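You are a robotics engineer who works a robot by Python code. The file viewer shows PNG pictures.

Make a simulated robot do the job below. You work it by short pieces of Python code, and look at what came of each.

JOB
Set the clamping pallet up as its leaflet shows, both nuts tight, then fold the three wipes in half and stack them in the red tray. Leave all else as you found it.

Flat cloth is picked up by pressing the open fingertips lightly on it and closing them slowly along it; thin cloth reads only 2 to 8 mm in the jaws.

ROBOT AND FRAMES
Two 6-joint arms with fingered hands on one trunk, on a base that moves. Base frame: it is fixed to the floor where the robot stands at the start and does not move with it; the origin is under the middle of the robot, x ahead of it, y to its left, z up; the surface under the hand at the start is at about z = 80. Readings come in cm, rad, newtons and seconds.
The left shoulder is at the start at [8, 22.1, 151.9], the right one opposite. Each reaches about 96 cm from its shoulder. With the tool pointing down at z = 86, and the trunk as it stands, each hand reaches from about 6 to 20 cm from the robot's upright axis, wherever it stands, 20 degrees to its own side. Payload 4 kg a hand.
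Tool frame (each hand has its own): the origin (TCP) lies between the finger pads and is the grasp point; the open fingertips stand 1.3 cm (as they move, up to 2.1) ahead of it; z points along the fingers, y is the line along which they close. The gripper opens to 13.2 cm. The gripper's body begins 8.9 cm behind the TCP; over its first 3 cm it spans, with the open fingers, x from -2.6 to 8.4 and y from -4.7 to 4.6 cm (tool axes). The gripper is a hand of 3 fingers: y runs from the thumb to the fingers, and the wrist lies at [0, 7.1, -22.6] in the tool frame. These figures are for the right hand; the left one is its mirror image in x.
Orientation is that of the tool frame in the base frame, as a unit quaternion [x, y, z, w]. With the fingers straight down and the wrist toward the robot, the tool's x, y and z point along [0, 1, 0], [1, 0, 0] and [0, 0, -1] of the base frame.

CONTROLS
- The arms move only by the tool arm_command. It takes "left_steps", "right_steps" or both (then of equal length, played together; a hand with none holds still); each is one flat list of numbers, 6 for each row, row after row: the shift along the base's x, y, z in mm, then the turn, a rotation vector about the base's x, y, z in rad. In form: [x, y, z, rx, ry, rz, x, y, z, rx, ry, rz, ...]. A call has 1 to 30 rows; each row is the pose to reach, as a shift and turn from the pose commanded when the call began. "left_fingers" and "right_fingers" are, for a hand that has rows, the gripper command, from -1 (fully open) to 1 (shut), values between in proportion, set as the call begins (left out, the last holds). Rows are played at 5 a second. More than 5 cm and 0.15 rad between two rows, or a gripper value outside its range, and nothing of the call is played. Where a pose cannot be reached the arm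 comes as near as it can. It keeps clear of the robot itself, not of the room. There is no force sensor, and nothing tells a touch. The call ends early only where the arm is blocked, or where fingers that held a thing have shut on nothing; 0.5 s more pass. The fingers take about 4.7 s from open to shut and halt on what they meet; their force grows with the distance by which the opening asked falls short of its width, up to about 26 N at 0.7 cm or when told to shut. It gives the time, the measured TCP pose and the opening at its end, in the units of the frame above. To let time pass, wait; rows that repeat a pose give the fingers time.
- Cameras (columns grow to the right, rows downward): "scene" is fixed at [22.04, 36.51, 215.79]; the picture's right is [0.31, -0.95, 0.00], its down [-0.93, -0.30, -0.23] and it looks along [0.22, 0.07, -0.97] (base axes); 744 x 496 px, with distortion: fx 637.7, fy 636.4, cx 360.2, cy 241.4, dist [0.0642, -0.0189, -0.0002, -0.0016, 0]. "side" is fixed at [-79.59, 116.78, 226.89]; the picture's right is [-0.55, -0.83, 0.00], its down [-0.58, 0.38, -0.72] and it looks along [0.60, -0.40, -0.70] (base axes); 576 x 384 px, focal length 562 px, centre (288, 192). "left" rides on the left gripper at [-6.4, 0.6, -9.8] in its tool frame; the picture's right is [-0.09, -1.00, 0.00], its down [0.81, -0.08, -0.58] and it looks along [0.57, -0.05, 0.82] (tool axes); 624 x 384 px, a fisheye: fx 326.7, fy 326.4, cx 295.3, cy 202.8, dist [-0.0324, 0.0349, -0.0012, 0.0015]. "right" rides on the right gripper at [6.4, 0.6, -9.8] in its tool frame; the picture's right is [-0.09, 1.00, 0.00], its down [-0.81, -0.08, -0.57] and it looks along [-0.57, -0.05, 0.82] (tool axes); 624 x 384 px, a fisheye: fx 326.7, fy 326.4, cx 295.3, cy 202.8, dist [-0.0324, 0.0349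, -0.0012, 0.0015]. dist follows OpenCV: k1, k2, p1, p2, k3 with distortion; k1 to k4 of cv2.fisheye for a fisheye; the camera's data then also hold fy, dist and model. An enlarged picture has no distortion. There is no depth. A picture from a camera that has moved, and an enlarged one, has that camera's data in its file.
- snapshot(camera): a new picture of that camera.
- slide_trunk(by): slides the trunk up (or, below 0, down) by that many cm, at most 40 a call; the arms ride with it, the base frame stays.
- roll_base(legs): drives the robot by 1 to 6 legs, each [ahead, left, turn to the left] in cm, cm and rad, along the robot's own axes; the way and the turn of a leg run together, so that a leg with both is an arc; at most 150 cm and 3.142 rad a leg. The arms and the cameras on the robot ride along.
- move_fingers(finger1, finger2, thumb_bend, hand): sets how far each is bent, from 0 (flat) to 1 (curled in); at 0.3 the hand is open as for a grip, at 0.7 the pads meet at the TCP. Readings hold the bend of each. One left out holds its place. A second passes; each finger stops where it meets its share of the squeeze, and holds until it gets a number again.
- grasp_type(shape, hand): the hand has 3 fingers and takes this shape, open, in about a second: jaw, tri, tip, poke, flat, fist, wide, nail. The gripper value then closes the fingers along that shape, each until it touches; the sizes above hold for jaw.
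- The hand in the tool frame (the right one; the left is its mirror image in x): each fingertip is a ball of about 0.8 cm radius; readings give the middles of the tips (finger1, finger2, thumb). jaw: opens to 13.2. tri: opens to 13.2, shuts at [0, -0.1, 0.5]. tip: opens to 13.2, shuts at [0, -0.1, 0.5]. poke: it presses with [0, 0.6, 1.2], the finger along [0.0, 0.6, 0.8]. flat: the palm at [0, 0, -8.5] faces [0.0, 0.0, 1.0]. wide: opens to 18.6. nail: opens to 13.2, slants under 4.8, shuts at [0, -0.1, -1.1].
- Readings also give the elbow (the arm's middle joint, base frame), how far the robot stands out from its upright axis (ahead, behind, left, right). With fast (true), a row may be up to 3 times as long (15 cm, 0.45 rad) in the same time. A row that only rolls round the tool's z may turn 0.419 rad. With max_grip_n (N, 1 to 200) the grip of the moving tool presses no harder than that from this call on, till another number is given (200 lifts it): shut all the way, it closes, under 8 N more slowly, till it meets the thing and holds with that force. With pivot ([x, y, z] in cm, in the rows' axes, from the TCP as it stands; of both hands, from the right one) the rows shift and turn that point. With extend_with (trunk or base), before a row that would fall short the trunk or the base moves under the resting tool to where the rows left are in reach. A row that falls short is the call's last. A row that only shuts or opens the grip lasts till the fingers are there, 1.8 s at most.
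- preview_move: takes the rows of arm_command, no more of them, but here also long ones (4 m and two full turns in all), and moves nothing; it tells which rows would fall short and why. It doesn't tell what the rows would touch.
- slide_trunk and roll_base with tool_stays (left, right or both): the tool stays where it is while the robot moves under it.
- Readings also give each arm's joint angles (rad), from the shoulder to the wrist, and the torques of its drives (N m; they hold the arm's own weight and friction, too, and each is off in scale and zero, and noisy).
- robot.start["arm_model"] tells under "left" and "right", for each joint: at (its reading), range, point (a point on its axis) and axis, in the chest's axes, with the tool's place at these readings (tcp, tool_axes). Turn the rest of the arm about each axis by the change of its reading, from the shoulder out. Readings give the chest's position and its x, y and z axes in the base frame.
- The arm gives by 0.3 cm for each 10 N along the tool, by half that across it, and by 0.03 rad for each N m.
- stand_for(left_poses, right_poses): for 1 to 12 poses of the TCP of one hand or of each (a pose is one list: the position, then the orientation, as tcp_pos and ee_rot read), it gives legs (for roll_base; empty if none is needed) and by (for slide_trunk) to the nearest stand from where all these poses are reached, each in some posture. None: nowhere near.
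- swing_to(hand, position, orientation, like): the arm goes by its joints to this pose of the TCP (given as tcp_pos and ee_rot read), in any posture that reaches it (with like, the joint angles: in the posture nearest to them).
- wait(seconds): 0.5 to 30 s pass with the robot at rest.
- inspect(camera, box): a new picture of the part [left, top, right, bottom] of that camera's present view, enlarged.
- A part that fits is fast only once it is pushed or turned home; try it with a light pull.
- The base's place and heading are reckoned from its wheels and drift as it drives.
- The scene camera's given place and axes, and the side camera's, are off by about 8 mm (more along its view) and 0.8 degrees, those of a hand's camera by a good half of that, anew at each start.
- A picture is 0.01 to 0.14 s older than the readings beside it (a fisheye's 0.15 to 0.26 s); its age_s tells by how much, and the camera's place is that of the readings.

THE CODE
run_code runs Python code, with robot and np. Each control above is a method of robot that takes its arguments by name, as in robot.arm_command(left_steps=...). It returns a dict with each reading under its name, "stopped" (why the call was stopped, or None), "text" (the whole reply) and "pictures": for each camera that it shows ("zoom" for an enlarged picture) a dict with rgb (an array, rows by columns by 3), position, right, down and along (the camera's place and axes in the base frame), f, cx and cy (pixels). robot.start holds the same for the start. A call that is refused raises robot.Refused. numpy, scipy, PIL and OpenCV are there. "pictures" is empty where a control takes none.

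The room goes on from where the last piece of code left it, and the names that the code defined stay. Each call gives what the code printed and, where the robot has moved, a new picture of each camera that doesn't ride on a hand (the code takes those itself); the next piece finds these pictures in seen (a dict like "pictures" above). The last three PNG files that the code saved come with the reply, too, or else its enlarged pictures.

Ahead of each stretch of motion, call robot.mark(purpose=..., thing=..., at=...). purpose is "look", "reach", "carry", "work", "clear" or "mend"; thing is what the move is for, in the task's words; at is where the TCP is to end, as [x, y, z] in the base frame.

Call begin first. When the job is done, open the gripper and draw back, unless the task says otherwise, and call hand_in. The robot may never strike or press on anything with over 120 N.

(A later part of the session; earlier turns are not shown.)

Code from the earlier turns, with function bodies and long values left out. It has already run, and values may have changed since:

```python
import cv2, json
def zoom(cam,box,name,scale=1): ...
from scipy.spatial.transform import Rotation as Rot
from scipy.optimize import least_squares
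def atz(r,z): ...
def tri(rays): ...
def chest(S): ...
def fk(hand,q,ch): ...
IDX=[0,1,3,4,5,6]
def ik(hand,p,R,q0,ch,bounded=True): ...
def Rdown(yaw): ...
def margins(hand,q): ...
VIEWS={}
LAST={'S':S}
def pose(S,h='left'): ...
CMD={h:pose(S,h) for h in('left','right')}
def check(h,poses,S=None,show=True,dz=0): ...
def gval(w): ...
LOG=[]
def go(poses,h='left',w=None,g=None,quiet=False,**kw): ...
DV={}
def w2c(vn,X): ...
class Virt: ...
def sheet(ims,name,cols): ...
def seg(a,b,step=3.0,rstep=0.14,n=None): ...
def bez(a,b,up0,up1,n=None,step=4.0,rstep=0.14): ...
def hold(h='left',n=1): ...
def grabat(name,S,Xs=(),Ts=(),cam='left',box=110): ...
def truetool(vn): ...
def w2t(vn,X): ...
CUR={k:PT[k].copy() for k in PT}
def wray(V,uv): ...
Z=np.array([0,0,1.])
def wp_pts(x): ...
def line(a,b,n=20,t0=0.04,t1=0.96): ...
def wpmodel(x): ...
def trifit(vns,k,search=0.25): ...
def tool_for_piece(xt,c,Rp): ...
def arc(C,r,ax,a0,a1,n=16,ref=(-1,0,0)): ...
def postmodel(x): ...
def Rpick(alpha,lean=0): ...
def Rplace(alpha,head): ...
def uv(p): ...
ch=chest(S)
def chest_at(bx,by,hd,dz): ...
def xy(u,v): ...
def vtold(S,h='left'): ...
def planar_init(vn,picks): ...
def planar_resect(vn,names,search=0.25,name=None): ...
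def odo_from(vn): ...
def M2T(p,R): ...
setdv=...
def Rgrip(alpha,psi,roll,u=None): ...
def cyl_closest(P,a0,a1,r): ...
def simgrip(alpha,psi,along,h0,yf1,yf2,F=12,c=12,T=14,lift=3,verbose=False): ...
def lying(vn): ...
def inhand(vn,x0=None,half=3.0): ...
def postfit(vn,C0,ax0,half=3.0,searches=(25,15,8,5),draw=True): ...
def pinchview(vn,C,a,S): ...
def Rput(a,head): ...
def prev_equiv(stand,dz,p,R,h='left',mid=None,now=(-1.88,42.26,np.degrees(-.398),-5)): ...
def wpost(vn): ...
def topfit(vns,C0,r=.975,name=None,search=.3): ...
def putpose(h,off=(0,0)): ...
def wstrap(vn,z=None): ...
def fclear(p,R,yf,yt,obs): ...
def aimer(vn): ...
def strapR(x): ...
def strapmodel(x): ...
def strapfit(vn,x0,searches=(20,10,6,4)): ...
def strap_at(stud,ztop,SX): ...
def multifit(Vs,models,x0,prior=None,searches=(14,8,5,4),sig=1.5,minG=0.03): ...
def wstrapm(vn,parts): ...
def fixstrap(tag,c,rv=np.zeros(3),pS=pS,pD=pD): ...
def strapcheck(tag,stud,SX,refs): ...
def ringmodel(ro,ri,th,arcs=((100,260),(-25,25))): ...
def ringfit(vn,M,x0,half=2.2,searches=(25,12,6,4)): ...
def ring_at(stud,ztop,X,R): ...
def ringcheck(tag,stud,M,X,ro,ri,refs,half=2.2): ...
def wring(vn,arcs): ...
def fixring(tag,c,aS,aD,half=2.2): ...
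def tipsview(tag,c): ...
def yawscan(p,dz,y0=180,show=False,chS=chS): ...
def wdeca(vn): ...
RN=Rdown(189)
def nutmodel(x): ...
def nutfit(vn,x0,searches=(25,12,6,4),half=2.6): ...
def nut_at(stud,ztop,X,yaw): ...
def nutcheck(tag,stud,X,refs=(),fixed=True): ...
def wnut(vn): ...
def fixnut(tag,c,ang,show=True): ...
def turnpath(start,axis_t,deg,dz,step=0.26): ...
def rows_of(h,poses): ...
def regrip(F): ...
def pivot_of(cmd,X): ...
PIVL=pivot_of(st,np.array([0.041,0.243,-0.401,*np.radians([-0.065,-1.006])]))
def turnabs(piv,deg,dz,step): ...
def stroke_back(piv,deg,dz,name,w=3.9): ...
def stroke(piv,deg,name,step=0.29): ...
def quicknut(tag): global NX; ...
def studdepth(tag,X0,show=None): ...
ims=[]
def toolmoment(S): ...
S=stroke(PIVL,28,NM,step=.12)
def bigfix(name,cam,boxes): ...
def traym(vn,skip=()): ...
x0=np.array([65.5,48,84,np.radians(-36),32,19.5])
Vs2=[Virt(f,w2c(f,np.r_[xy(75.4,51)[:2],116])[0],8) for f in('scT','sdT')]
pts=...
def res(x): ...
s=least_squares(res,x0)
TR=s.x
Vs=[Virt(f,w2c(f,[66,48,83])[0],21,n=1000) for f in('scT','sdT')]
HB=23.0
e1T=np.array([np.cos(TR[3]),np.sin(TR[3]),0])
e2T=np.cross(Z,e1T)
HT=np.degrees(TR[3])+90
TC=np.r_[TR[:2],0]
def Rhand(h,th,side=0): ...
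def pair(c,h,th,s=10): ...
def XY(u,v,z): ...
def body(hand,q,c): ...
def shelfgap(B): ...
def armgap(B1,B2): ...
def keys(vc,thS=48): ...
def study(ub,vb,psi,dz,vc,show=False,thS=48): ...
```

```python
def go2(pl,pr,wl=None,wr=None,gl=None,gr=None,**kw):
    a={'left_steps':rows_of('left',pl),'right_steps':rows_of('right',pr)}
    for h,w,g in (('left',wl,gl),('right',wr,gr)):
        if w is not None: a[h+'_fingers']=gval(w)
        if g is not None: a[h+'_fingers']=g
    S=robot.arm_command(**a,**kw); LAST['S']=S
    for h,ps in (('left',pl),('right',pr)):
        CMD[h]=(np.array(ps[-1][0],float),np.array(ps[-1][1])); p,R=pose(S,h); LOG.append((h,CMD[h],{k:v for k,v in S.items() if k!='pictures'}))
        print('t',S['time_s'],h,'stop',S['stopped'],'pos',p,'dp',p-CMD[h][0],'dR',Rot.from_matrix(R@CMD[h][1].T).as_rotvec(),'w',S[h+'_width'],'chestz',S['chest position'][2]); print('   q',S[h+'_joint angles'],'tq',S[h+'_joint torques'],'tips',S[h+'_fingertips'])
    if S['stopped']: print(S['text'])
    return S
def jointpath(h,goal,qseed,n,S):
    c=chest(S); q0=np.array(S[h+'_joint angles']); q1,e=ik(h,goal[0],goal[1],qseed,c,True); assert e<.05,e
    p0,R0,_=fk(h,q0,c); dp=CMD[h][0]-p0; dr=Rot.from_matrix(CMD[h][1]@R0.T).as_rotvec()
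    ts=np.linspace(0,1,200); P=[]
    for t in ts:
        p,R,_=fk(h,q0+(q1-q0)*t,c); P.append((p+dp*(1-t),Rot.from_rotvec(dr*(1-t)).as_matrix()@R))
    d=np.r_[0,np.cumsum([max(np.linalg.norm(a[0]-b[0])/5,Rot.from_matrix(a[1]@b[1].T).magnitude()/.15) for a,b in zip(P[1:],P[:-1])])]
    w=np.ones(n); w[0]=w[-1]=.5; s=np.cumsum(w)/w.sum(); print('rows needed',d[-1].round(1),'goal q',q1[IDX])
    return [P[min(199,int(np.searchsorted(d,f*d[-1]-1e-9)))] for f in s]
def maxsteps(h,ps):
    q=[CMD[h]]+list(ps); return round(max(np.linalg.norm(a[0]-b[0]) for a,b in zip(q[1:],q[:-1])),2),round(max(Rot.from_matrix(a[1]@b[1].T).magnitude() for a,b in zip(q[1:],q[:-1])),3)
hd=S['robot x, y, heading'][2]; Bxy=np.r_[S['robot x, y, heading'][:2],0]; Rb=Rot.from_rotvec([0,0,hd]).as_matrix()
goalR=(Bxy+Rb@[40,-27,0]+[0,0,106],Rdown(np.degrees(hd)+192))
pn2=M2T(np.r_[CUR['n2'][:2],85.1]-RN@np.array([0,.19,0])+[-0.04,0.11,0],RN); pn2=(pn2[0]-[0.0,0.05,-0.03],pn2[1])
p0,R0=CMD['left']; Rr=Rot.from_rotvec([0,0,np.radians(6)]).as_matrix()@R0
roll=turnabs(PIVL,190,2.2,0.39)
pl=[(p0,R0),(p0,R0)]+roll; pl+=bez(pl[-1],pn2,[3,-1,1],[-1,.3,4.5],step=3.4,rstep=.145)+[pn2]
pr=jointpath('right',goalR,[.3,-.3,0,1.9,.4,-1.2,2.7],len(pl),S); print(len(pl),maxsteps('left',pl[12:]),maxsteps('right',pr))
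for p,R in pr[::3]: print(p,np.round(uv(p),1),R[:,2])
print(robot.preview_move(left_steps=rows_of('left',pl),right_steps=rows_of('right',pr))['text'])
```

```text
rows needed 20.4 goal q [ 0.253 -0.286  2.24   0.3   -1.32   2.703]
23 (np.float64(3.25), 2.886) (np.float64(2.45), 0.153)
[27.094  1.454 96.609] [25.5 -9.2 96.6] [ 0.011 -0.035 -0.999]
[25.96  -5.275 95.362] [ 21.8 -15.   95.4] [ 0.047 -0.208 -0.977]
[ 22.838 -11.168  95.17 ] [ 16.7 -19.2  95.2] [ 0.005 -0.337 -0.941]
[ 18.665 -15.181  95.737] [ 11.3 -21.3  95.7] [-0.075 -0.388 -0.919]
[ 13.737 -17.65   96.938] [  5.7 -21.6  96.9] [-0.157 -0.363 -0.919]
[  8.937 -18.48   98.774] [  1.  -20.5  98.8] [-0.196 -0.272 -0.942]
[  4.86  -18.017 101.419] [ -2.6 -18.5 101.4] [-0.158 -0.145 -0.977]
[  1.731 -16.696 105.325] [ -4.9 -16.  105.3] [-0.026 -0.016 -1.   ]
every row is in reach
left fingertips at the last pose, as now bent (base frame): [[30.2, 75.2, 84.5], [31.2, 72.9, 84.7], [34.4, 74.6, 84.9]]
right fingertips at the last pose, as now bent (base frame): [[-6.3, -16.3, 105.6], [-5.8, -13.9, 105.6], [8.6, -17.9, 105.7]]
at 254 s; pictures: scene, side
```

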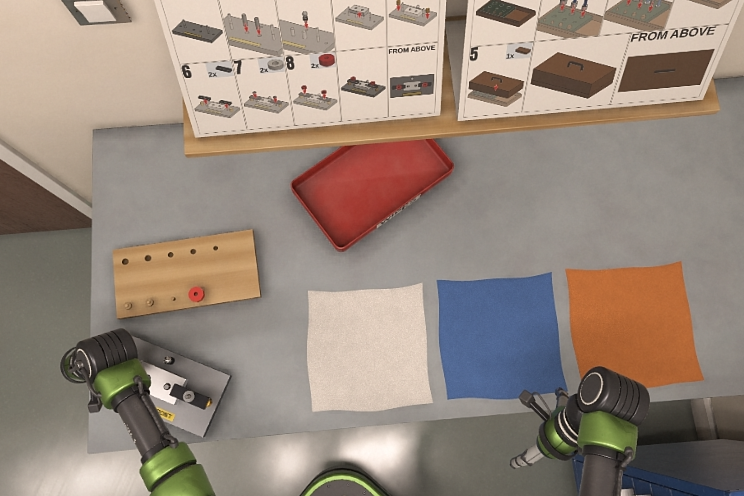

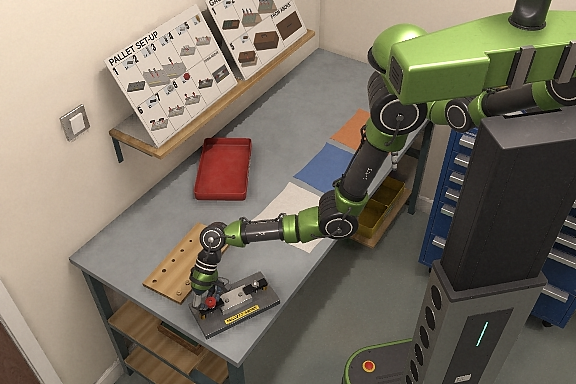

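```python
import inspect as _i
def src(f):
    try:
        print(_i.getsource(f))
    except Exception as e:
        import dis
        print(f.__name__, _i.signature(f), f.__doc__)
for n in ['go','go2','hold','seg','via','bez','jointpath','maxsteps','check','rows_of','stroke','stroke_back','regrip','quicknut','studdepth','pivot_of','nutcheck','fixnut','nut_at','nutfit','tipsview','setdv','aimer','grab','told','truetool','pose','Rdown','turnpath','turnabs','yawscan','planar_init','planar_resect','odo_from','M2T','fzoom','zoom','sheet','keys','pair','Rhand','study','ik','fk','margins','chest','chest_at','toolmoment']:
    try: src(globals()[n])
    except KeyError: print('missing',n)
print(len(pl),len(pr))
print(CMD)
```

```text
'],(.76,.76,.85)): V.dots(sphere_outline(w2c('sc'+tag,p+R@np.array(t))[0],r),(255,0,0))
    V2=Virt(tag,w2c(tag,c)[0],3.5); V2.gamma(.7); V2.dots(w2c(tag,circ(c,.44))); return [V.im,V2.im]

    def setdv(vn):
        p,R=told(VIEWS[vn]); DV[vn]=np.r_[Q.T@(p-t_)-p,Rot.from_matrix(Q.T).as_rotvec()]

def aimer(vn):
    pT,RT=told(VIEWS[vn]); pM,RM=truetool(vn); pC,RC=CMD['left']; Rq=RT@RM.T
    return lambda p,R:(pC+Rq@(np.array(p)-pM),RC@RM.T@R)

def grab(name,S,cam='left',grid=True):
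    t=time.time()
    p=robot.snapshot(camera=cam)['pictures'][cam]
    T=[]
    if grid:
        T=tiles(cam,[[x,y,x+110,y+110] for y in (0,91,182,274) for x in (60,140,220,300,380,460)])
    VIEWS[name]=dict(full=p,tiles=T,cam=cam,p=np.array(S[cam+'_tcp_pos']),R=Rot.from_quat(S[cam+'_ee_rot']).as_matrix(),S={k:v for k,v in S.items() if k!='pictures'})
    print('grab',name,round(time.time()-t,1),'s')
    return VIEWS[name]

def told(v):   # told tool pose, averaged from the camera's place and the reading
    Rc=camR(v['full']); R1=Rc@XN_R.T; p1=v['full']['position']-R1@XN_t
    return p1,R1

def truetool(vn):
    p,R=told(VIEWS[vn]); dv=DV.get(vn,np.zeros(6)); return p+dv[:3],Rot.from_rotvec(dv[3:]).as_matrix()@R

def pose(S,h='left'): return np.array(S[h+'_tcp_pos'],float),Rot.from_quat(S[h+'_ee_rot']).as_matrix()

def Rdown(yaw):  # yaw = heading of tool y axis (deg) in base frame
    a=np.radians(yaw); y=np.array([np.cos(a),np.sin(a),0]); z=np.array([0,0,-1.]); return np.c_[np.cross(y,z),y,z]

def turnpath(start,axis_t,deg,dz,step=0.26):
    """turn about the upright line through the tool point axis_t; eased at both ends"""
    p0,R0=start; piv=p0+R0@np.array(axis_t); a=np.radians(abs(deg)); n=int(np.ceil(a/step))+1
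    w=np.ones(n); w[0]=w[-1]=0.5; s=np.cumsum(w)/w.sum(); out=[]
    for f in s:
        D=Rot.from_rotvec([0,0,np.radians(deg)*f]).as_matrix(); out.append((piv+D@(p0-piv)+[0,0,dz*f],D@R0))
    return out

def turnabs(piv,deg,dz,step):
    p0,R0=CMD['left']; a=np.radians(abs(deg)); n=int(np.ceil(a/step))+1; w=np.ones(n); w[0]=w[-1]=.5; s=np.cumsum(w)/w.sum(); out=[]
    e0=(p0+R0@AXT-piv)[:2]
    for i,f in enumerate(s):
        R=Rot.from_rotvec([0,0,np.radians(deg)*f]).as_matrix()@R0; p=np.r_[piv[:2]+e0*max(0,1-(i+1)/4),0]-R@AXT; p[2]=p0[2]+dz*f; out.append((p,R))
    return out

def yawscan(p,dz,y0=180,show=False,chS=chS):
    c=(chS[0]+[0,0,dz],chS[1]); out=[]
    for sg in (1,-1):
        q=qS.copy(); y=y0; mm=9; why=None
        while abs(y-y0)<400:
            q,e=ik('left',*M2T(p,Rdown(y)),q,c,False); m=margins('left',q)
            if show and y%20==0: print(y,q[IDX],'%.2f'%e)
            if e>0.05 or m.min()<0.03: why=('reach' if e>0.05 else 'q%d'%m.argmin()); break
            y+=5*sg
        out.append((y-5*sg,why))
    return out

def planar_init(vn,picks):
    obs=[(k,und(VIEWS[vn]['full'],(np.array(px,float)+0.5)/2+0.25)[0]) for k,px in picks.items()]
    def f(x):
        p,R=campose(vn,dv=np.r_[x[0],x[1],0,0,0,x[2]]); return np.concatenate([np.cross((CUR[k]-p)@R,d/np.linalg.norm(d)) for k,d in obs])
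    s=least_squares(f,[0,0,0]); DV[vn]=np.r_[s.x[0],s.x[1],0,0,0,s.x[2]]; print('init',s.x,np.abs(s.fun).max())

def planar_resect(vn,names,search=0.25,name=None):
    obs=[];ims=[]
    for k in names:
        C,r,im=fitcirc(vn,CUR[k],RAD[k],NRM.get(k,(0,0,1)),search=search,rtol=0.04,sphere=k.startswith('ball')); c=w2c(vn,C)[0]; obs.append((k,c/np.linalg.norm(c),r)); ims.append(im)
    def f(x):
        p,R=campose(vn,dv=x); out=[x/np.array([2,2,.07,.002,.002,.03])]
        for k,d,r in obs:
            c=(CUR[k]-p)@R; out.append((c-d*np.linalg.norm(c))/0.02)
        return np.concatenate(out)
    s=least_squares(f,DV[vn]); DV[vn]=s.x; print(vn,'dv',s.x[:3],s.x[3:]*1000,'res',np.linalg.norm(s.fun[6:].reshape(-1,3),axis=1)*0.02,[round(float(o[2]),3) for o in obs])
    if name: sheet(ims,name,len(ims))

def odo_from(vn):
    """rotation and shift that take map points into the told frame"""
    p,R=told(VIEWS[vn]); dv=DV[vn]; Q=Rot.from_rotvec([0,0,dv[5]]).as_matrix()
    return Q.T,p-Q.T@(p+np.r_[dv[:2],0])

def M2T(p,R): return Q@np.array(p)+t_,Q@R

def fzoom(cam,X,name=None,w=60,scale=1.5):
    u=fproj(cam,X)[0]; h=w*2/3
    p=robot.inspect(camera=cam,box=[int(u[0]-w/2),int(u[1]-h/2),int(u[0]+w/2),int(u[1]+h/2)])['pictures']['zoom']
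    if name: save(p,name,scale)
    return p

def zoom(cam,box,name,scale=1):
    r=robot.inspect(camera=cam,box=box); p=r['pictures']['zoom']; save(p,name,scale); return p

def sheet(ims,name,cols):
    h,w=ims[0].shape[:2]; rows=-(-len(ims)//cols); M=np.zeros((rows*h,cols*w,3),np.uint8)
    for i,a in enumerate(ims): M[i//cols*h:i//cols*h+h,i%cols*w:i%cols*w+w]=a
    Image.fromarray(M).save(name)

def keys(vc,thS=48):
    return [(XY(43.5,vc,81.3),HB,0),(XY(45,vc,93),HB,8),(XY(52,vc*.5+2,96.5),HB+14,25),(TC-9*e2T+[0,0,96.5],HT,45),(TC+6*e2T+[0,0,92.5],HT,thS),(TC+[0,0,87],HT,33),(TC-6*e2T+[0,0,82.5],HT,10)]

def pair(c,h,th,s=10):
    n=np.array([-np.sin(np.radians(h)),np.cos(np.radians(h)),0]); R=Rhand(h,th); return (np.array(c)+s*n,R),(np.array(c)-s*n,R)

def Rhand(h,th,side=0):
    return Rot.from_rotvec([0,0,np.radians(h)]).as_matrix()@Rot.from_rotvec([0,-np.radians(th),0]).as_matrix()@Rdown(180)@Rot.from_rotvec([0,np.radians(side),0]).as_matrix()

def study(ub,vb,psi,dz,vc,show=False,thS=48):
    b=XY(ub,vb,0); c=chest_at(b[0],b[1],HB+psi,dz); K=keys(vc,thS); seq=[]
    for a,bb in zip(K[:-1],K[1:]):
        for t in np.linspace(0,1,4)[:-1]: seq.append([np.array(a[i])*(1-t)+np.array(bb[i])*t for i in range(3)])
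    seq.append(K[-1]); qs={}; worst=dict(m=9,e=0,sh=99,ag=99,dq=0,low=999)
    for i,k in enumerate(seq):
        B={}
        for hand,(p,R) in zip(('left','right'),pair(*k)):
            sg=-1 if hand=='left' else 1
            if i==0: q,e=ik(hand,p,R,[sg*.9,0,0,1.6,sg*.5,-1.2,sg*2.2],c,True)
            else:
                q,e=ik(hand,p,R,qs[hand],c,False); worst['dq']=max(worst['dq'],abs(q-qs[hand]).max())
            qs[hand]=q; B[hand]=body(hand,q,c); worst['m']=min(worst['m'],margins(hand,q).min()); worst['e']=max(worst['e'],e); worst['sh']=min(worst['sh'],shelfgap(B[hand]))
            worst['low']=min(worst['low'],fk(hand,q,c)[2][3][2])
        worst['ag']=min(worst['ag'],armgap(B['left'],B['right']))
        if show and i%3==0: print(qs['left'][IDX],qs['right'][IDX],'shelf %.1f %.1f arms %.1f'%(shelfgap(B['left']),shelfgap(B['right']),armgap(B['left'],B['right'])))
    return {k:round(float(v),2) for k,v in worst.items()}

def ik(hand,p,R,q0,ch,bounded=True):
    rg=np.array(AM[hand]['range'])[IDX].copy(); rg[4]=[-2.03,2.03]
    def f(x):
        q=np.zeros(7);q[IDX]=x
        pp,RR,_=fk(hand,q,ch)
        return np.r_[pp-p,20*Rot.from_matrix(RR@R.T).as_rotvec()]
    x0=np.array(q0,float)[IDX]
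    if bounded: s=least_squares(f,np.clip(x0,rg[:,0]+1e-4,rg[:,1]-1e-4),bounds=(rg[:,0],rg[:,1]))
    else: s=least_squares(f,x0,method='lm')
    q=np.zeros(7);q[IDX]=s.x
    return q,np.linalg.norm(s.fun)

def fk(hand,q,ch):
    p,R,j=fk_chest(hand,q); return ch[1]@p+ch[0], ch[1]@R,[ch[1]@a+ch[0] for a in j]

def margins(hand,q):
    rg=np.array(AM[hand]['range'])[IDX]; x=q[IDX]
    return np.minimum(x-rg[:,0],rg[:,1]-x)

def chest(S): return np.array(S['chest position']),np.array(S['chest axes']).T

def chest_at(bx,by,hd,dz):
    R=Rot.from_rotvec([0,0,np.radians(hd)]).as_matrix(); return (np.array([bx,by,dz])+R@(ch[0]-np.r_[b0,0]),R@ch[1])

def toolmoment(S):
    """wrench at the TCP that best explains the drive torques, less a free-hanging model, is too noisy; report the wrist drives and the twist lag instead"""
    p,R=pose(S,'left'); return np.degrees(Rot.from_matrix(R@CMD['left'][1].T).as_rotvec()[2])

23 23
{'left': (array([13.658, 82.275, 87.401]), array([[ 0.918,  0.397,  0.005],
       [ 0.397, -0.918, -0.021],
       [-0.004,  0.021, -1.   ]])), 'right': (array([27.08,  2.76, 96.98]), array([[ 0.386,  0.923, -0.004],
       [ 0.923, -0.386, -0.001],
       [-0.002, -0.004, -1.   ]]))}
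at 254 s; pictures: none, as the robot has not moved
```

```python
np.set_printoptions(precision=3,suppress=True,linewidth=170)
def yawof(R): return np.degrees(np.arctan2(R[1,1],R[0,1]))
for p,R in pl: print(p,round(yawof(R),1))
print(maxsteps('left',pl),maxsteps('right',pr))
print(S['time_s'],S['left_joint angles'],S['right_joint angles'])
print(CUR.keys())
```

```text
[13.658 82.275 87.401] -66.6
[13.658 82.275 87.401] -66.6
[13.626 82.258 87.523] -56.0
[13.574 82.207 87.768] -34.9
[13.543 82.141 88.012] -13.8
[13.538 82.068 88.257] 7.3
[13.56  81.999 88.501] 28.4
[13.605 81.942 88.745] 49.5
[13.668 81.905 88.99 ] 70.6
[13.74  81.894 89.234] 91.7
[13.811 81.909 89.479] 112.8
[13.843 81.926 89.601] 123.4
[14.652 81.634 89.784] 128.0
[16.105 81.069 89.925] 133.9
[18.245 80.2   89.951] 140.7
[20.945 79.08  89.8  ] 148.2
[23.924 77.83  89.428] 155.9
[26.817 76.61  88.822] 163.7
[29.275 75.575 88.005] 171.1
[31.056 74.832 87.042] 177.9
[32.092 74.412 86.038] -176.2
[32.504 74.26  85.13 ] -171.6
[32.504 74.26  85.13 ] -171.6
(np.float64(3.25), 0.368) (np.float64(2.45), 0.153)
253.5 [1.333, 0.18, 0.0, 1.213, -0.656, -1.103, -1.871] [-0.386, 0.698, 0.0, 0.679, 0.272, -2.025, 0.424]
dict_keys(['dow1', 'dow2', 'bh3', 'bh4', 'ball', 'st1', 'st2', 'w1', 'w2', 'n1', 'n2', 'br1', 'br2', 'wh1', 'wh2', 'wcA', 'wcB', 'wcC', 'bcA', 'bcB', 'hL', 'hR', 'dL', 'dR', 'hB', 'sL', 'sR', 'pc1', 'pc2', 'pc3', 'pc4', 'dtR', 'bh5', 'dtL', 'ballP', 'b1top', 'pL', 'pR'])
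at 254 s; pictures: none, as the robot has not moved
```

```python
plb=pl[:12]+bez(pl[11],pl[-1],[0,0,1.2],[0,0,4.0],n=12)
for p,R in plb[11:]: print(p,round(yawof(R),1))
prb=jointpath('right',goalR,[.3,-.3,0,1.9,.4,-1.2,2.7],len(plb),S)
print(maxsteps('left',plb),maxsteps('right',prb))
for p,R in prb: print(p,uv(p),round(yawof(R),1))
r=robot.preview_move(left_steps=rows_of('left',plb),right_steps=rows_of('right',prb)); print(r['text'])
```

```text
[13.843 81.926 89.601] 123.4
[14.024 81.852 89.781] 127.2
[14.703 81.573 89.924] 131.8
[16.013 81.034 89.982] 137.2
[17.962 80.234 89.915] 143.2
[20.424 79.222 89.696] 149.5
[23.174 78.093 89.316] 155.9
[25.923 76.963 88.78 ] 162.4
[28.386 75.951 88.115] 168.7
[30.334 75.151 87.359] 174.6
[31.645 74.613 86.567] -180.0
[32.324 74.334 85.801] -175.3
[32.504 74.26  85.13 ] -171.6
rows needed 20.4 goal q [ 0.253 -0.286  2.24   0.3   -1.32   2.703]
(np.float64(3.02), 0.368) (np.float64(2.39), 0.139)
[27.094  1.454 96.609] [25.5 -9.2 96.6] -26.4
[26.94  -0.864 96.058] [ 24.5 -11.3  96.1] -33.2
[26.613 -2.869 95.685] [ 23.4 -13.   95.7] -39.3
[26.037 -5.04  95.387] [ 22.  -14.8  95.4] -46.3
[25.251 -7.099 95.207] [ 20.5 -16.4  95.2] -53.5
[24.389 -8.818 95.135] [ 19.  -17.6  95.1] -60.1
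[ 23.253 -10.608  95.146] [ 17.3 -18.8  95.1] -67.8
[ 21.962 -12.231  95.244] [ 15.4 -19.8  95.2] -75.7
[ 20.704 -13.523  95.398] [ 13.8 -20.5  95.4] -82.9
[ 19.189 -14.799  95.641] [ 11.9 -21.1  95.6] -91.2
[ 17.776 -15.77   95.914] [ 10.2 -21.5  95.9] -98.7
[ 16.138 -16.679  96.285] [  8.3 -21.7  96.3] -107.3
[ 14.476 -17.393  96.722] [  6.5 -21.7  96.7] -115.8
[ 13.001 -17.871  97.167] [  5.  -21.5  97.2] -123.3
[ 11.368 -18.238  97.736] [  3.3 -21.2  97.7] -131.6
[  9.958 -18.423  98.305] [  2.  -20.8  98.3] -138.8
[  8.439 -18.484  99.024] [  0.5 -20.3  99. ] -146.7
[  7.009 -18.406  99.835] [ -0.7 -19.7  99.8] -154.3
[  5.824 -18.235 100.641] [ -1.8 -19.1 100.6] -160.9
[  4.597 -17.945 101.655] [ -2.8 -18.3 101.7] -168.1
[  3.49  -17.569 102.792] [ -3.7 -17.5 102.8] -175.1
[  2.608 -17.18  103.918] [ -4.3 -16.8 103.9] 178.8
[  1.731 -16.696 105.325] [ -4.9 -16.  105.3] 172.1
[  1.379 -16.469 106.   ] [ -5.2 -15.7 106. ] 169.1
every row is in reach
left fingertips at the last pose, as now bent (base frame): [[30.2, 75.2, 84.5], [31.2, 72.9, 84.7], [34.4, 74.6, 84.9]]
right fingertips at the last pose, as now bent (base frame): [[-6.3, -16.3, 105.6], [-5.8, -13.9, 105.6], [8.6, -17.9, 105.7]]
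at 254 s; pictures: scene, side
```

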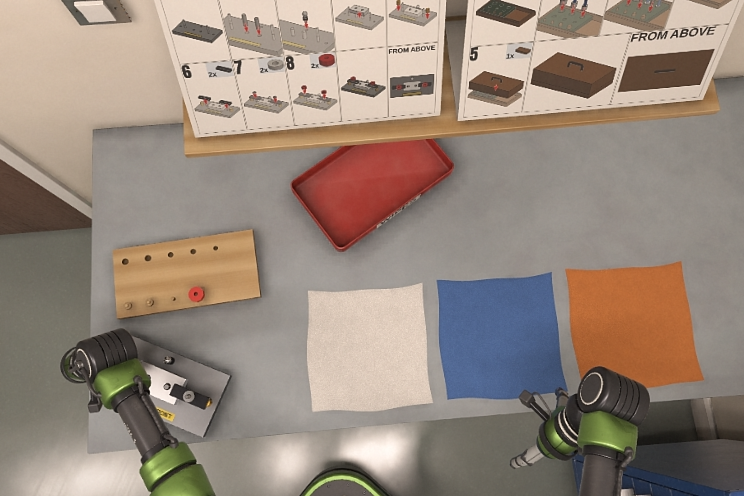

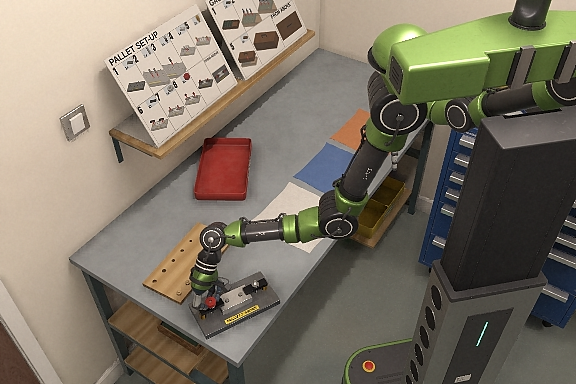

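```python
n=len(prb)
prc=[(p+np.array([0,4.0,0])*np.sin(np.pi*(i+1)/n)**2,R) for i,(p,R) in enumerate(prb)]
print(maxsteps('right',prc))
res=check('right',prc,S,show=False); print(min(margins('right',q).min() for q,e in res),max(e for q,e in res))
for (q,e),(p,R) in list(zip(res,prc))[::3]:
    j=fk('right',q,chest(S))[2]; print(p,q[IDX],'elbow',j[3],'wrist',j[5])
r=robot.preview_move(left_steps=rows_of('left',plb),right_steps=rows_of('right',prc)); print(r['text'])
```

```text
(np.float64(2.19), 0.139)
0.019652625170073268 6.263211252905725e-14
[27.094  1.522 96.609] [-0.371  0.693  0.676  0.271 -1.987  0.475] elbow [  0.44    0.022 129.923] wrist [ 33.17   -0.836 119.343]
[26.037 -4.04  95.387] [-0.304  0.553  0.904  0.284 -1.902  0.794] elbow [ -3.612  -1.404 126.424] wrist [ 29.781  -4.509 118.734]
[23.253 -8.09  95.146] [-0.251  0.41   1.131  0.293 -1.81   1.124] elbow [ -8.202  -1.975 123.47 ] wrist [ 25.504  -6.941 118.661]
[ 19.189 -11.067  95.641] [-0.195  0.267  1.356  0.292 -1.716  1.449] elbow [-13.153  -2.007 121.182] wrist [ 20.5    -8.88  119.153]
[ 14.476 -13.461  96.722] [-0.123  0.129  1.569  0.282 -1.621  1.757] elbow [-18.164  -1.623 119.654] wrist [ 14.956 -10.931 120.232]
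[  9.958 -15.423  98.305] [-0.028  0.006  1.761  0.275 -1.533  2.027] elbow [-22.674  -0.754 118.878] wrist [  9.301 -13.115 121.833]
[  5.824 -16.753 100.641] [ 0.089 -0.111  1.951  0.28  -1.447  2.293] elbow [-26.777   0.88  118.664] wrist [  3.281 -14.963 124.086]
[  2.608 -16.912 103.918] [ 0.203 -0.226  2.141  0.294 -1.363  2.562] elbow [-30.313   3.35  118.954] wrist [ -2.677 -15.533 126.928]
every row is in reach
left fingertips at the last pose, as now bent (base frame): [[30.2, 75.2, 84.5], [31.2, 72.9, 84.7], [34.4, 74.6, 84.9]]
right fingertips at the last pose, as now bent (base frame): [[-6.3, -16.3, 105.6], [-5.8, -13.9, 105.6], [8.6, -17.9, 105.7]]
at 254 s; pictures: scene, side
```

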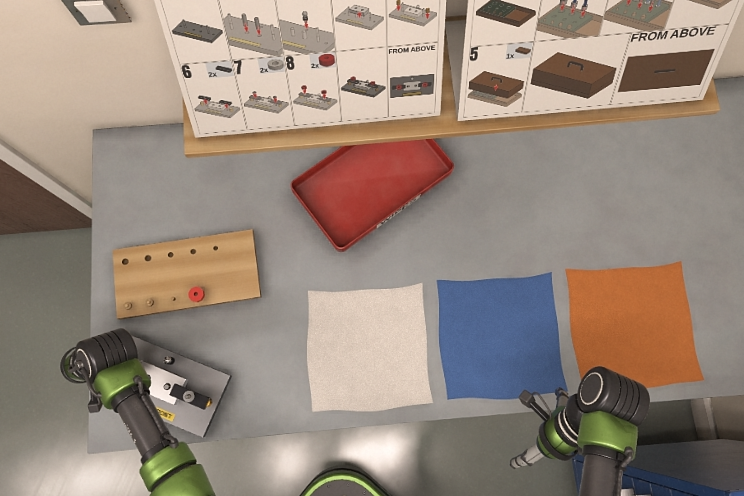

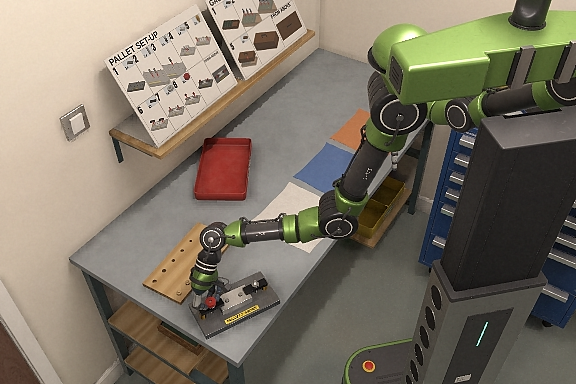

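```python
plc=[plb[0]]+plb
prb=jointpath('right',goalR,[.3,-.3,0,1.9,.4,-1.2,2.7],len(plc),S); n=len(prb)
prc=[(p+np.array([0,4.0,0])*np.sin(np.pi*(i+1)/n)**2,R) for i,(p,R) in enumerate(prb)]
robot.mark(purpose='reach',thing='second nut on the parts board',at=[float(a) for a in pn2[0]])
S=go2(plc,prc,wl=3.9,wr=5.0)
ims=tipsview('n2a',CUR['n2']); sheet(ims,'a.png',2); print(CUR['n2'])
```

```text
rows needed 20.4 goal q [ 0.253 -0.286  2.24   0.3   -1.32   2.703]
Traceback (most recent call last):
  File "code167", line 5, in <module>
    S=go2(plc,prc,wl=3.9,wr=5.0)
  File "code160", line 6, in go2
    S=robot.arm_command(**a,**kw); LAST['S']=S
Refused: row 5 steps farther than a row can; nothing moved
at 254 s; pictures: scene, side
```

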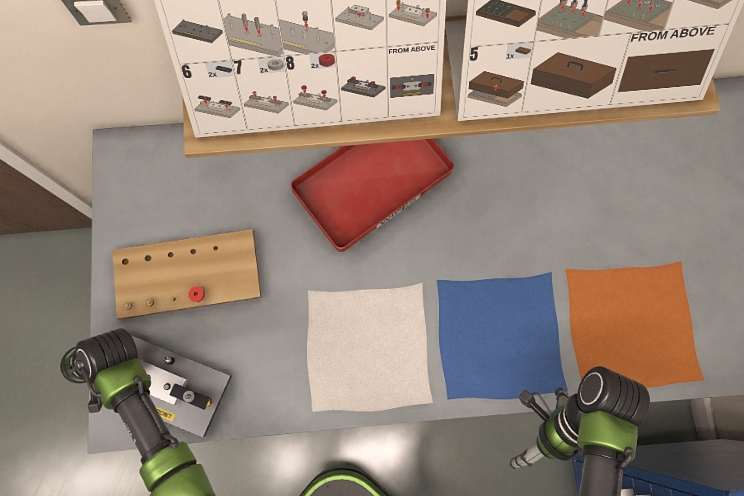

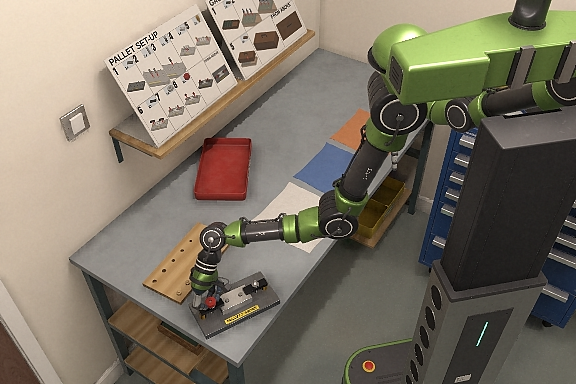

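```python
p0=plb[0][0]
roll=[(np.r_[p[:2],p0[2]+(p[2]-p0[2])*0.4],R) for p,R in plb[2:12]]
tail=bez(roll[-1],pl[-1],[0,0,5.5],[0,0,4.0],n=13)
plc=[plb[0]]*3+roll+tail
q=[CMD['left']]+plc
for a,b in zip(q[1:],q[:-1]): print(a[0],round(yawof(a[1]),1),'step %.2f %.3f'%(np.linalg.norm(a[0]-b[0]),Rot.from_matrix(a[1]@b[1].T).magnitude()),'off nut %.2f'%np.linalg.norm(a[0][:2]-PIVL[:2]))
```

```text
[13.658 82.275 87.401] -66.6 step 0.00 0.000 off nut 0.20
[13.658 82.275 87.401] -66.6 step 0.00 0.000 off nut 0.20
[13.658 82.275 87.401] -66.6 step 0.00 0.000 off nut 0.20
[13.626 82.258 87.45 ] -56.0 step 0.06 0.184 off nut 0.20
[13.574 82.207 87.548] -34.9 step 0.12 0.368 off nut 0.20
[13.543 82.141 87.645] -13.8 step 0.12 0.368 off nut 0.20
[13.538 82.068 87.743] 7.3 step 0.12 0.368 off nut 0.20
[13.56  81.999 87.841] 28.4 step 0.12 0.368 off nut 0.20
[13.605 81.942 87.939] 49.5 step 0.12 0.368 off nut 0.20
[13.668 81.905 88.037] 70.6 step 0.12 0.368 off nut 0.20
[13.74  81.894 88.134] 91.7 step 0.12 0.368 off nut 0.20
[13.811 81.909 88.232] 112.8 step 0.12 0.368 off nut 0.20
[13.843 81.926 88.281] 123.4 step 0.06 0.184 off nut 0.20
[13.995 81.863 89.07 ] 126.8 step 0.81 0.060 off nut 0.35
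[14.559 81.632 89.82 ] 131.1 step 0.97 0.074 off nut 0.94
[15.652 81.182 90.406] 135.9 step 1.32 0.085 off nut 2.12
[17.299 80.506 90.74 ] 141.3 step 1.81 0.094 off nut 3.90
[19.429 79.631 90.775] 147.0 step 2.30 0.100 off nut 6.20
[21.887 78.621 90.506] 152.9 step 2.67 0.103 off nut 8.86
[24.461 77.564 89.969] 158.9 step 2.83 0.105 off nut 11.64
[26.919 76.554 89.225] 164.9 step 2.76 0.103 off nut 14.30
[29.048 75.679 88.352] 170.6 step 2.46 0.100 off nut 16.60
[30.695 75.003 87.436] 175.9 step 2.00 0.094 off nut 18.38
[31.788 74.554 86.553] -179.2 step 1.47 0.085 off nut 19.56
[32.353 74.322 85.769] -175.0 step 0.99 0.074 off nut 20.17
[32.504 74.26  85.13 ] -171.6 step 0.66 0.060 off nut 20.34
at 254 s; pictures: none, as the robot has not moved
```

```python
prb=jointpath('right',goalR,[.3,-.3,0,1.9,.4,-1.2,2.7],len(plc),S); n=len(prb)
prc=[(p+np.array([0,4.0,0])*np.sin(np.pi*(i+1)/n)**2,R) for i,(p,R) in enumerate(prb)]
robot.mark(purpose='reach',thing='second nut on the parts board',at=[float(a) for a in pn2[0]])
S=go2(plc,prc,wl=3.9,wr=5.0)
ims=tipsview('n2a',CUR['n2']); sheet(ims,'a.png',2); print(CUR['n2'])
```

```text
rows needed 20.4 goal q [ 0.253 -0.286  2.24   0.3   -1.32   2.703]
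t 260.0 left stop None pos [32.63 74.33 85.12] dp [ 0.126  0.07  -0.01 ] dR [-0.003 -0.003 -0.   ] w 3.99 chestz 156.32
   q [1.14, 0.342, 0.0, 0.906, 0.581, -0.726, 2.208] tq [0.78, 22.55, -1.28, 7.14, 0.11, 0.17, -0.03] tips [[-1.26, 2.83, 0.51], [1.16, 2.82, 0.52], [-0.02, -2.77, 0.46]]
t 260.0 right stop None pos [  1.21 -16.47 106.12] dp [-0.169 -0.001  0.12 ] dR [-0.003  0.003 -0.   ] w 4.95 chestz 156.32
   q [0.253, -0.291, 0.0, 2.25, 0.295, -1.326, 2.704] tq [0.79, 3.77, 0.1, 7.22, 0.34, 0.58, -0.15] tips [[1.26, 3.3, 0.45], [-1.22, 3.35, 0.53], [-0.02, -3.35, 0.41]]
grab n2a 0.6 s
tool [32.197 74.598 85.121] thing in tool [0.043 0.199 1.628]
[32.007 74.519 83.493]
at 260 s; pictures: scene, side, a.png
```

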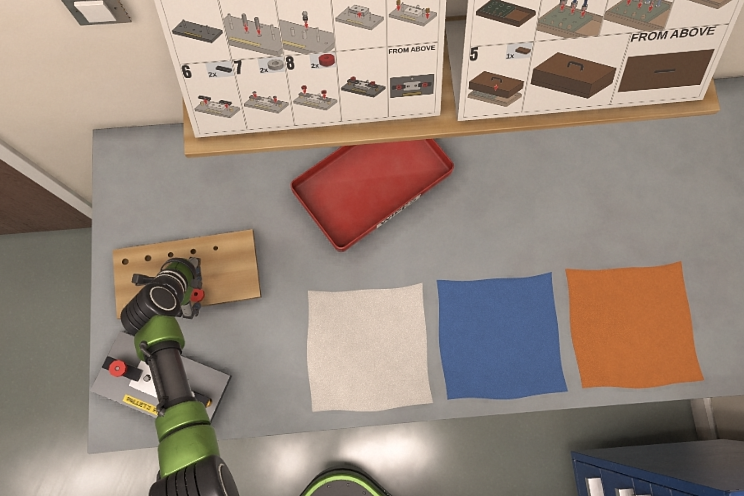

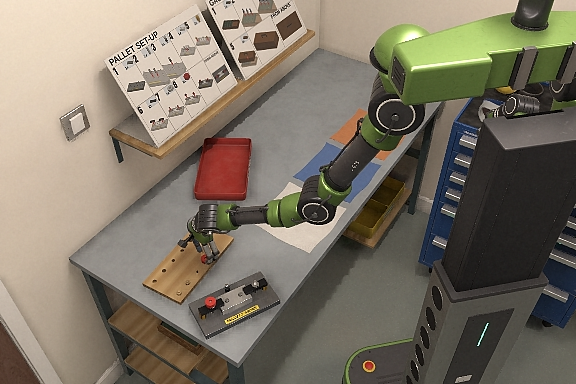

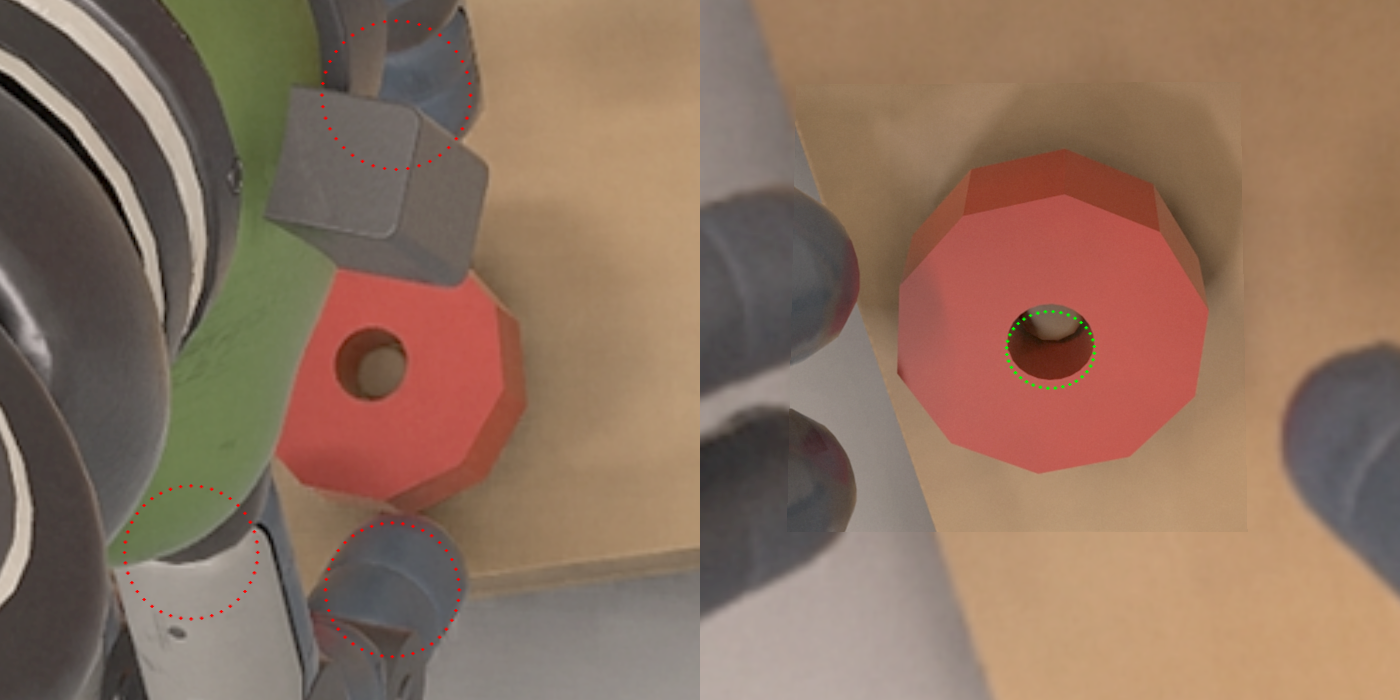

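```python
DV['n2a'][:3]+=[0.04,-0.11,0.03]
c=w2t('n2a',CUR['n2']); print(c)
best=None
for d in (-9,0,9,18):
    print(d); x,V=nutfit('n2a',np.r_[np.ravel(c),0,0,np.radians(d)])
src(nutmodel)
```

```text
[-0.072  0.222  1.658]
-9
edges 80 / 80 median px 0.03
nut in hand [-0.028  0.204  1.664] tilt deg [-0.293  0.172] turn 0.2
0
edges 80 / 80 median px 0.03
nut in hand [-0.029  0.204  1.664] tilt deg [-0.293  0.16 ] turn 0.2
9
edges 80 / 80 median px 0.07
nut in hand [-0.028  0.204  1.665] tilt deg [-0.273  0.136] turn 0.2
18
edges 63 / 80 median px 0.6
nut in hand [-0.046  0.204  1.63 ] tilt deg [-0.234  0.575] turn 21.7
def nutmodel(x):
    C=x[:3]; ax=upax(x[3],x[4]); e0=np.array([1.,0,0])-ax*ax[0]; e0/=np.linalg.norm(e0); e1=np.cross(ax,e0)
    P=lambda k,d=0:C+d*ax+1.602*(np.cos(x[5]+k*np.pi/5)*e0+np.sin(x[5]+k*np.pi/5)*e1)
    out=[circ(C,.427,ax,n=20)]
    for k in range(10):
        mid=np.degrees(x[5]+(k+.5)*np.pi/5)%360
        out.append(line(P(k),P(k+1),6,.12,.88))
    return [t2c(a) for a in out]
at 260 s; pictures: none, as the robot has not moved
```

```python
x,V=nutfit('n2a',np.r_[np.ravel(c),0,0,0])
pM,RM=truetool('n2a'); cw=pM+RM@x[:3]; print(cw,yawof(RM))
A=aimer('n2a')
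Rg=Rdown(yawof(RM)); pg=np.r_[cw[:2],83.15]-Rg@np.array([0,0.19,0])
tgt=A(pg,Rg); print(tgt[0]-CMD['left'][0])
robot.mark(purpose='reach',thing='second nut on the parts board',at=[float(a) for a in tgt[0]])
S=go(seg(CMD['left'],tgt,n=2))
S=go(hold(n=1),g=1.0,max_grip_n=10)
grabat('n2b',S,Ts=[(0,.1,-.2),(-1.2,0,0),(1,0,0)]); setdv('n2b'); NX,V=nutfit('n2b',np.r_[0,.19,-.34,0,0,0]); sheet([V.im],'a.png',1)
```

```text
edges 80 / 80 median px 0.03
nut in hand [-0.029  0.204  1.664] tilt deg [-0.293  0.16 ] turn 0.2
[32.031 74.479 83.487] -171.05093289950753
[-0.019  0.021 -2.001]
t 260.9 stop None pos [32.6  74.45 83.12] dp [ 0.115  0.17  -0.009] dR [-0.002 -0.004 -0.   ] w 3.99 chestz 156.32
   q [1.14, 0.379, 0.0, 0.782, 0.642, -0.651, 2.124] tq [0.62, 22.61, -1.35, 6.94, 0.09, 0.15, -0.06] tips [[-1.26, 2.83, 0.51], [1.16, 2.82, 0.52], [-0.02, -2.77, 0.46]]
t 262.5 stop None pos [32.58 74.43 83.12] dp [ 0.095  0.15  -0.009] dR [-0.    -0.002 -0.   ] w 2.51 chestz 156.32
   q [1.14, 0.379, 0.0, 0.78, 0.641, -0.649, 2.126] tq [1.02, 22.48, -1.32, 6.88, 0.15, 0.19, -0.03] tips [[-1.16, 2.0, 0.51], [1.17, 2.11, 0.52], [0.01, -2.02, 0.34]]
grab n2b 0.6 s
edges 80 / 80 median px 0.05
nut in hand [ 0.076  0.204 -0.384] tilt deg [-0.04 -1.5 ] turn 0.5
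at 262 s; pictures: scene, side, a.png
```

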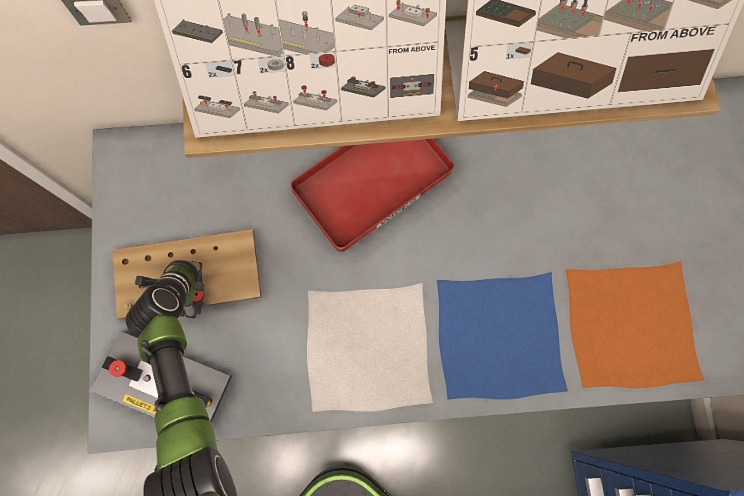

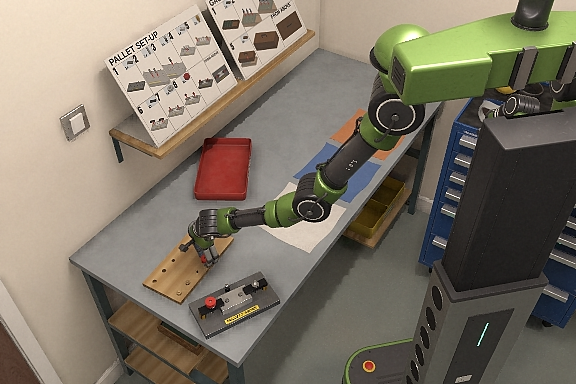

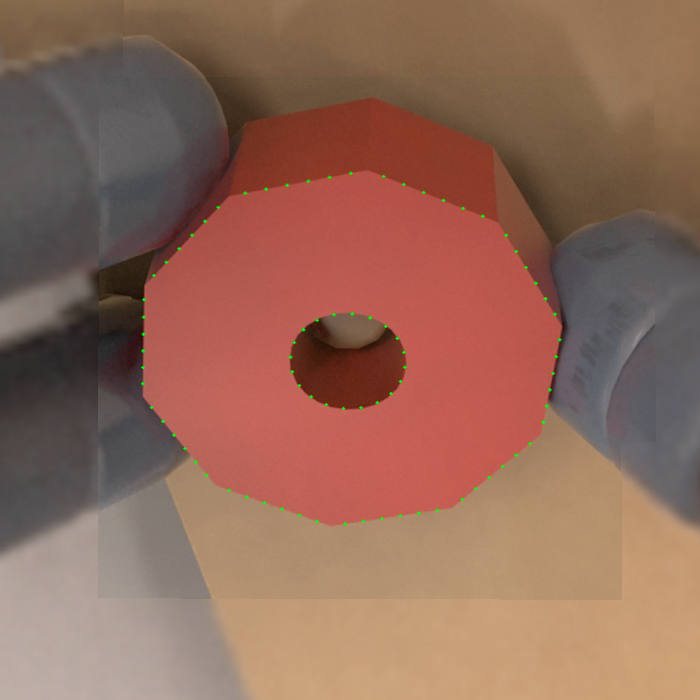

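```python
print({k:v for k,v in S.items() if 'base' in k or 'stand' in k})
print(CUR['sR'],uv(CUR['sR']))
chN=chest(S); print(chN[0])
dzN=chN[0][2]-ch[0][2]; print('dz',dzN)
def scan2(c,p,q0,y0):
    out=[]
    for sg in (1,-1):
        q=q0.copy(); y=y0; why=None
        while abs(y-y0)<400:
            q,e=ik('left',*M2T(p,Rdown(y)),q,c,False); m=margins('left',q)
            if e>0.05 or m.min()<0.03: why=('reach' if e>0.05 else 'q%d'%m.argmin()); break
            y+=3*sg
        out.append((y-3*sg,why))
    return out
pS=np.r_[CUR['sR'][:2],87.9]
for (u,v,hd) in [(-17,38,23),(-15,38,23),(-19,38,23),(-17,34,23),(-17,42,23),(-14,32,23),(-13.7,31.8,23),(-13.7,31.8,10),(-13.7,31.8,0)]:
    b=XY(u,v,0); c=chest_at(b[0],b[1],hd,dzN)
    q,e=ik('left',*M2T(pS,Rdown(hd+20)),np.array([0.8,0,0,1.5,0,-1.3,0.]),c,True)
    sh=fk('left',q,c)[2][1]; d=pS-sh
    print((u,v,hd),b[:2],'r %.1f radial %.1f'%(np.linalg.norm(d[:2]),np.degrees(np.arctan2(d[1],d[0]))),q[IDX],scan2(c,pS,q,hd+20))
print(uv(np.array([-25.01,23.94,0])))
```

```text
{'stands out': [47.0, 29.0, 77.0, 36.0]}
[12.409 67.521 87.67 ] [37.8 57.3 87.7]
[-25.12  24.09 156.32]
dz 4.4599999999999795
(-17, 38, 23) [-30.495  28.337] r 47.2 radial 19.8 [-0.012  0.584  0.589  0.231 -1.834  0.334] [(193, 'q5'), (-152, 'q5')]
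(-15, 38, 23) [-28.654  29.118] r 45.2 radial 19.6 [-0.013  0.479  0.77   0.236 -1.909  0.353] [(193, 'q5'), (-152, 'q5')]
(-19, 38, 23) [-32.336  27.556] r 49.2 radial 19.9 [-0.012  0.781  0.212  0.223 -1.653  0.292] [(40, 'reach'), (46, 'reach')]
(-17, 34, 23) [-28.932  24.655] r 47.1 radial 24.6 [ 0.062  0.591  0.576  0.183 -1.843  0.263] [(199, 'q5'), (-149, 'q5')]
(-17, 42, 23) [-32.058  32.019] r 47.5 radial 14.9 [-0.086  0.596  0.566  0.276 -1.808  0.399] [(187, 'q5'), (-158, 'q5')]
(-14, 32, 23) [-25.389  23.986] r 44.2 radial 27.3 [ 0.105  0.448  0.822  0.161 -1.95   0.24 ] [(199, 'q5'), (-146, 'q5')]
(-13.7, 31.8, 23) [-25.035  23.919] r 43.9 radial 27.6 [ 0.109  0.436  0.84   0.158 -1.958  0.237] [(202, 'q5'), (-146, 'q5')]
(-13.7, 31.8, 10) [-25.035  23.919] r 39.5 radial 31.5 [ 0.363  0.28   1.066 -0.018 -2.03  -0.027] [(27, 'q4'), (33, 'q4')]
(-13.7, 31.8, 0) [-25.035  23.919] r 36.8 radial 36.1 [ 0.578  0.177  1.205 -0.173 -2.03  -0.27 ] [(17, 'q4'), (23, 'q4')]
[-13.7  31.8   0. ]
at 262 s; pictures: none, as the robot has not moved
```

```python
DV['n2b'][:3]+=[0.04,-0.11,0.03]
A=aimer('n2b')
hov=A(*nut_at(CUR['sR'],90.6,NX,192))
path=[(CMD['left'][0]+[0,0,0.9],CMD['left'][1]),(CMD['left'][0]+[0,0,2.2],CMD['left'][1])]
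path+=bez(path[-1],hov,[0,0,7],[2,1,2.5],step=3.5)
for p,R in path: print(p,uv(p),round(yawof(R),1))
res=check('left',path,S,show=False); print([ (round(margins('left',q).min(),2),round(e,2)) for q,e in res]); q=res[-1][0]; print(q[IDX])
print(robot.preview_move(left_steps=rows_of('left',path))['text'])
b0t=np.array([-25.01,23.94]); b1t=XY(-15,33,0)[:2]; hd0=np.degrees(-0.399)
for f in np.linspace(0,1,7):
    b=b0t+(b1t-b0t)*f; c=chest_at(b[0],b[1],hd0+(23-hd0)*f,dzN); q,e=ik('left',*hov,q,c,False); print(round(f,2),q[IDX],round(e,2),round(margins('left',q).min(),2))
print(scan2(c,pS,q,192))
print(CUR['pR'],CUR['pL'],CUR['ballP'],CUR['dtR'],CUR['dtL'])
```

```text
[32.485 74.28  84.029] [58.9 55.7 84. ] -171.6
[32.485 74.28  85.329] [58.9 55.7 85.3] -171.6
[32.278 74.213 86.59 ] [58.7 55.7 86.6] -171.4
[31.486 73.953 87.952] [57.9 55.8 88. ] -171.1
[29.957 73.451 89.237] [56.3 55.9 89.2] -170.8
[27.705 72.708 90.307] [53.9 56.1 90.3] -170.5
[24.909 71.779 91.075] [51.  56.3 91.1] -170.2
[21.867 70.759 91.506] [47.8 56.6 91.5] -169.9
[18.932 69.76  91.615] [44.7 56.8 91.6] -169.5
[16.421 68.887 91.453] [42.  57.  91.5] -169.2
[14.547 68.213 91.101] [40.  57.1 91.1] -168.9
[13.375 67.764 90.655] [38.8 57.2 90.7] -168.7
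[12.808 67.516 90.212] [38.2 57.1 90.2] -168.5
[(np.float64(0.73), np.float64(0.0)), (np.float64(0.73), np.float64(0.0)), (np.float64(0.73), np.float64(0.0)), (np.float64(0.7), np.float64(0.0)), (np.float64(0.66), np.float64(0.0)), (np.float64(0.65), np.float64(0.0)), (np.float64(0.65), np.float64(0.0)), (np.float64(0.62), np.float64(0.0)), (np.float64(0.58), np.float64(0.0)), (np.float64(0.54), np.float64(0.0)), (np.float64(0.51), np.float64(0.0)), (np.float64(0.48), np.float64(0.0)), (np.float64(0.47), np.float64(0.0))]
[ 1.393 -0.212  1.719  0.531 -1.067  2.19 ]
every row is in reach
left fingertips at the last pose, as now bent (base frame): [[10.7, 68.4, 89.8], [11.0, 66.0, 89.8], [14.8, 68.0, 89.8]]
0.0 [ 1.406 -0.214  1.721  0.537 -1.074  2.178] 0.0 0.46
0.17 [ 1.159 -0.216  1.723  0.486 -1.017  2.293] 0.0 0.71
0.33 [ 0.914 -0.197  1.706  0.428 -0.97   2.413] 0.0 0.59
0.5 [ 0.681 -0.159  1.671  0.368 -0.935  2.527] 0.0 0.48
0.67 [ 0.465 -0.104  1.618  0.313 -0.909  2.625] 0.0 0.38
0.83 [ 0.267 -0.036  1.548  0.269 -0.888  2.703] 0.0 0.3
1.0 [ 0.087  0.043  1.46   0.236 -0.868  2.759] 0.0 0.24
[(198, 'q5'), (-147, 'q5')]
[12.216 64.52  84.23 ] [13.555 85.242 84.23 ] [17.657 74.57  84.353] [12.721 72.665 84.89 ] [13.014 77.102 84.885]
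at 262 s; pictures: scene, side
```

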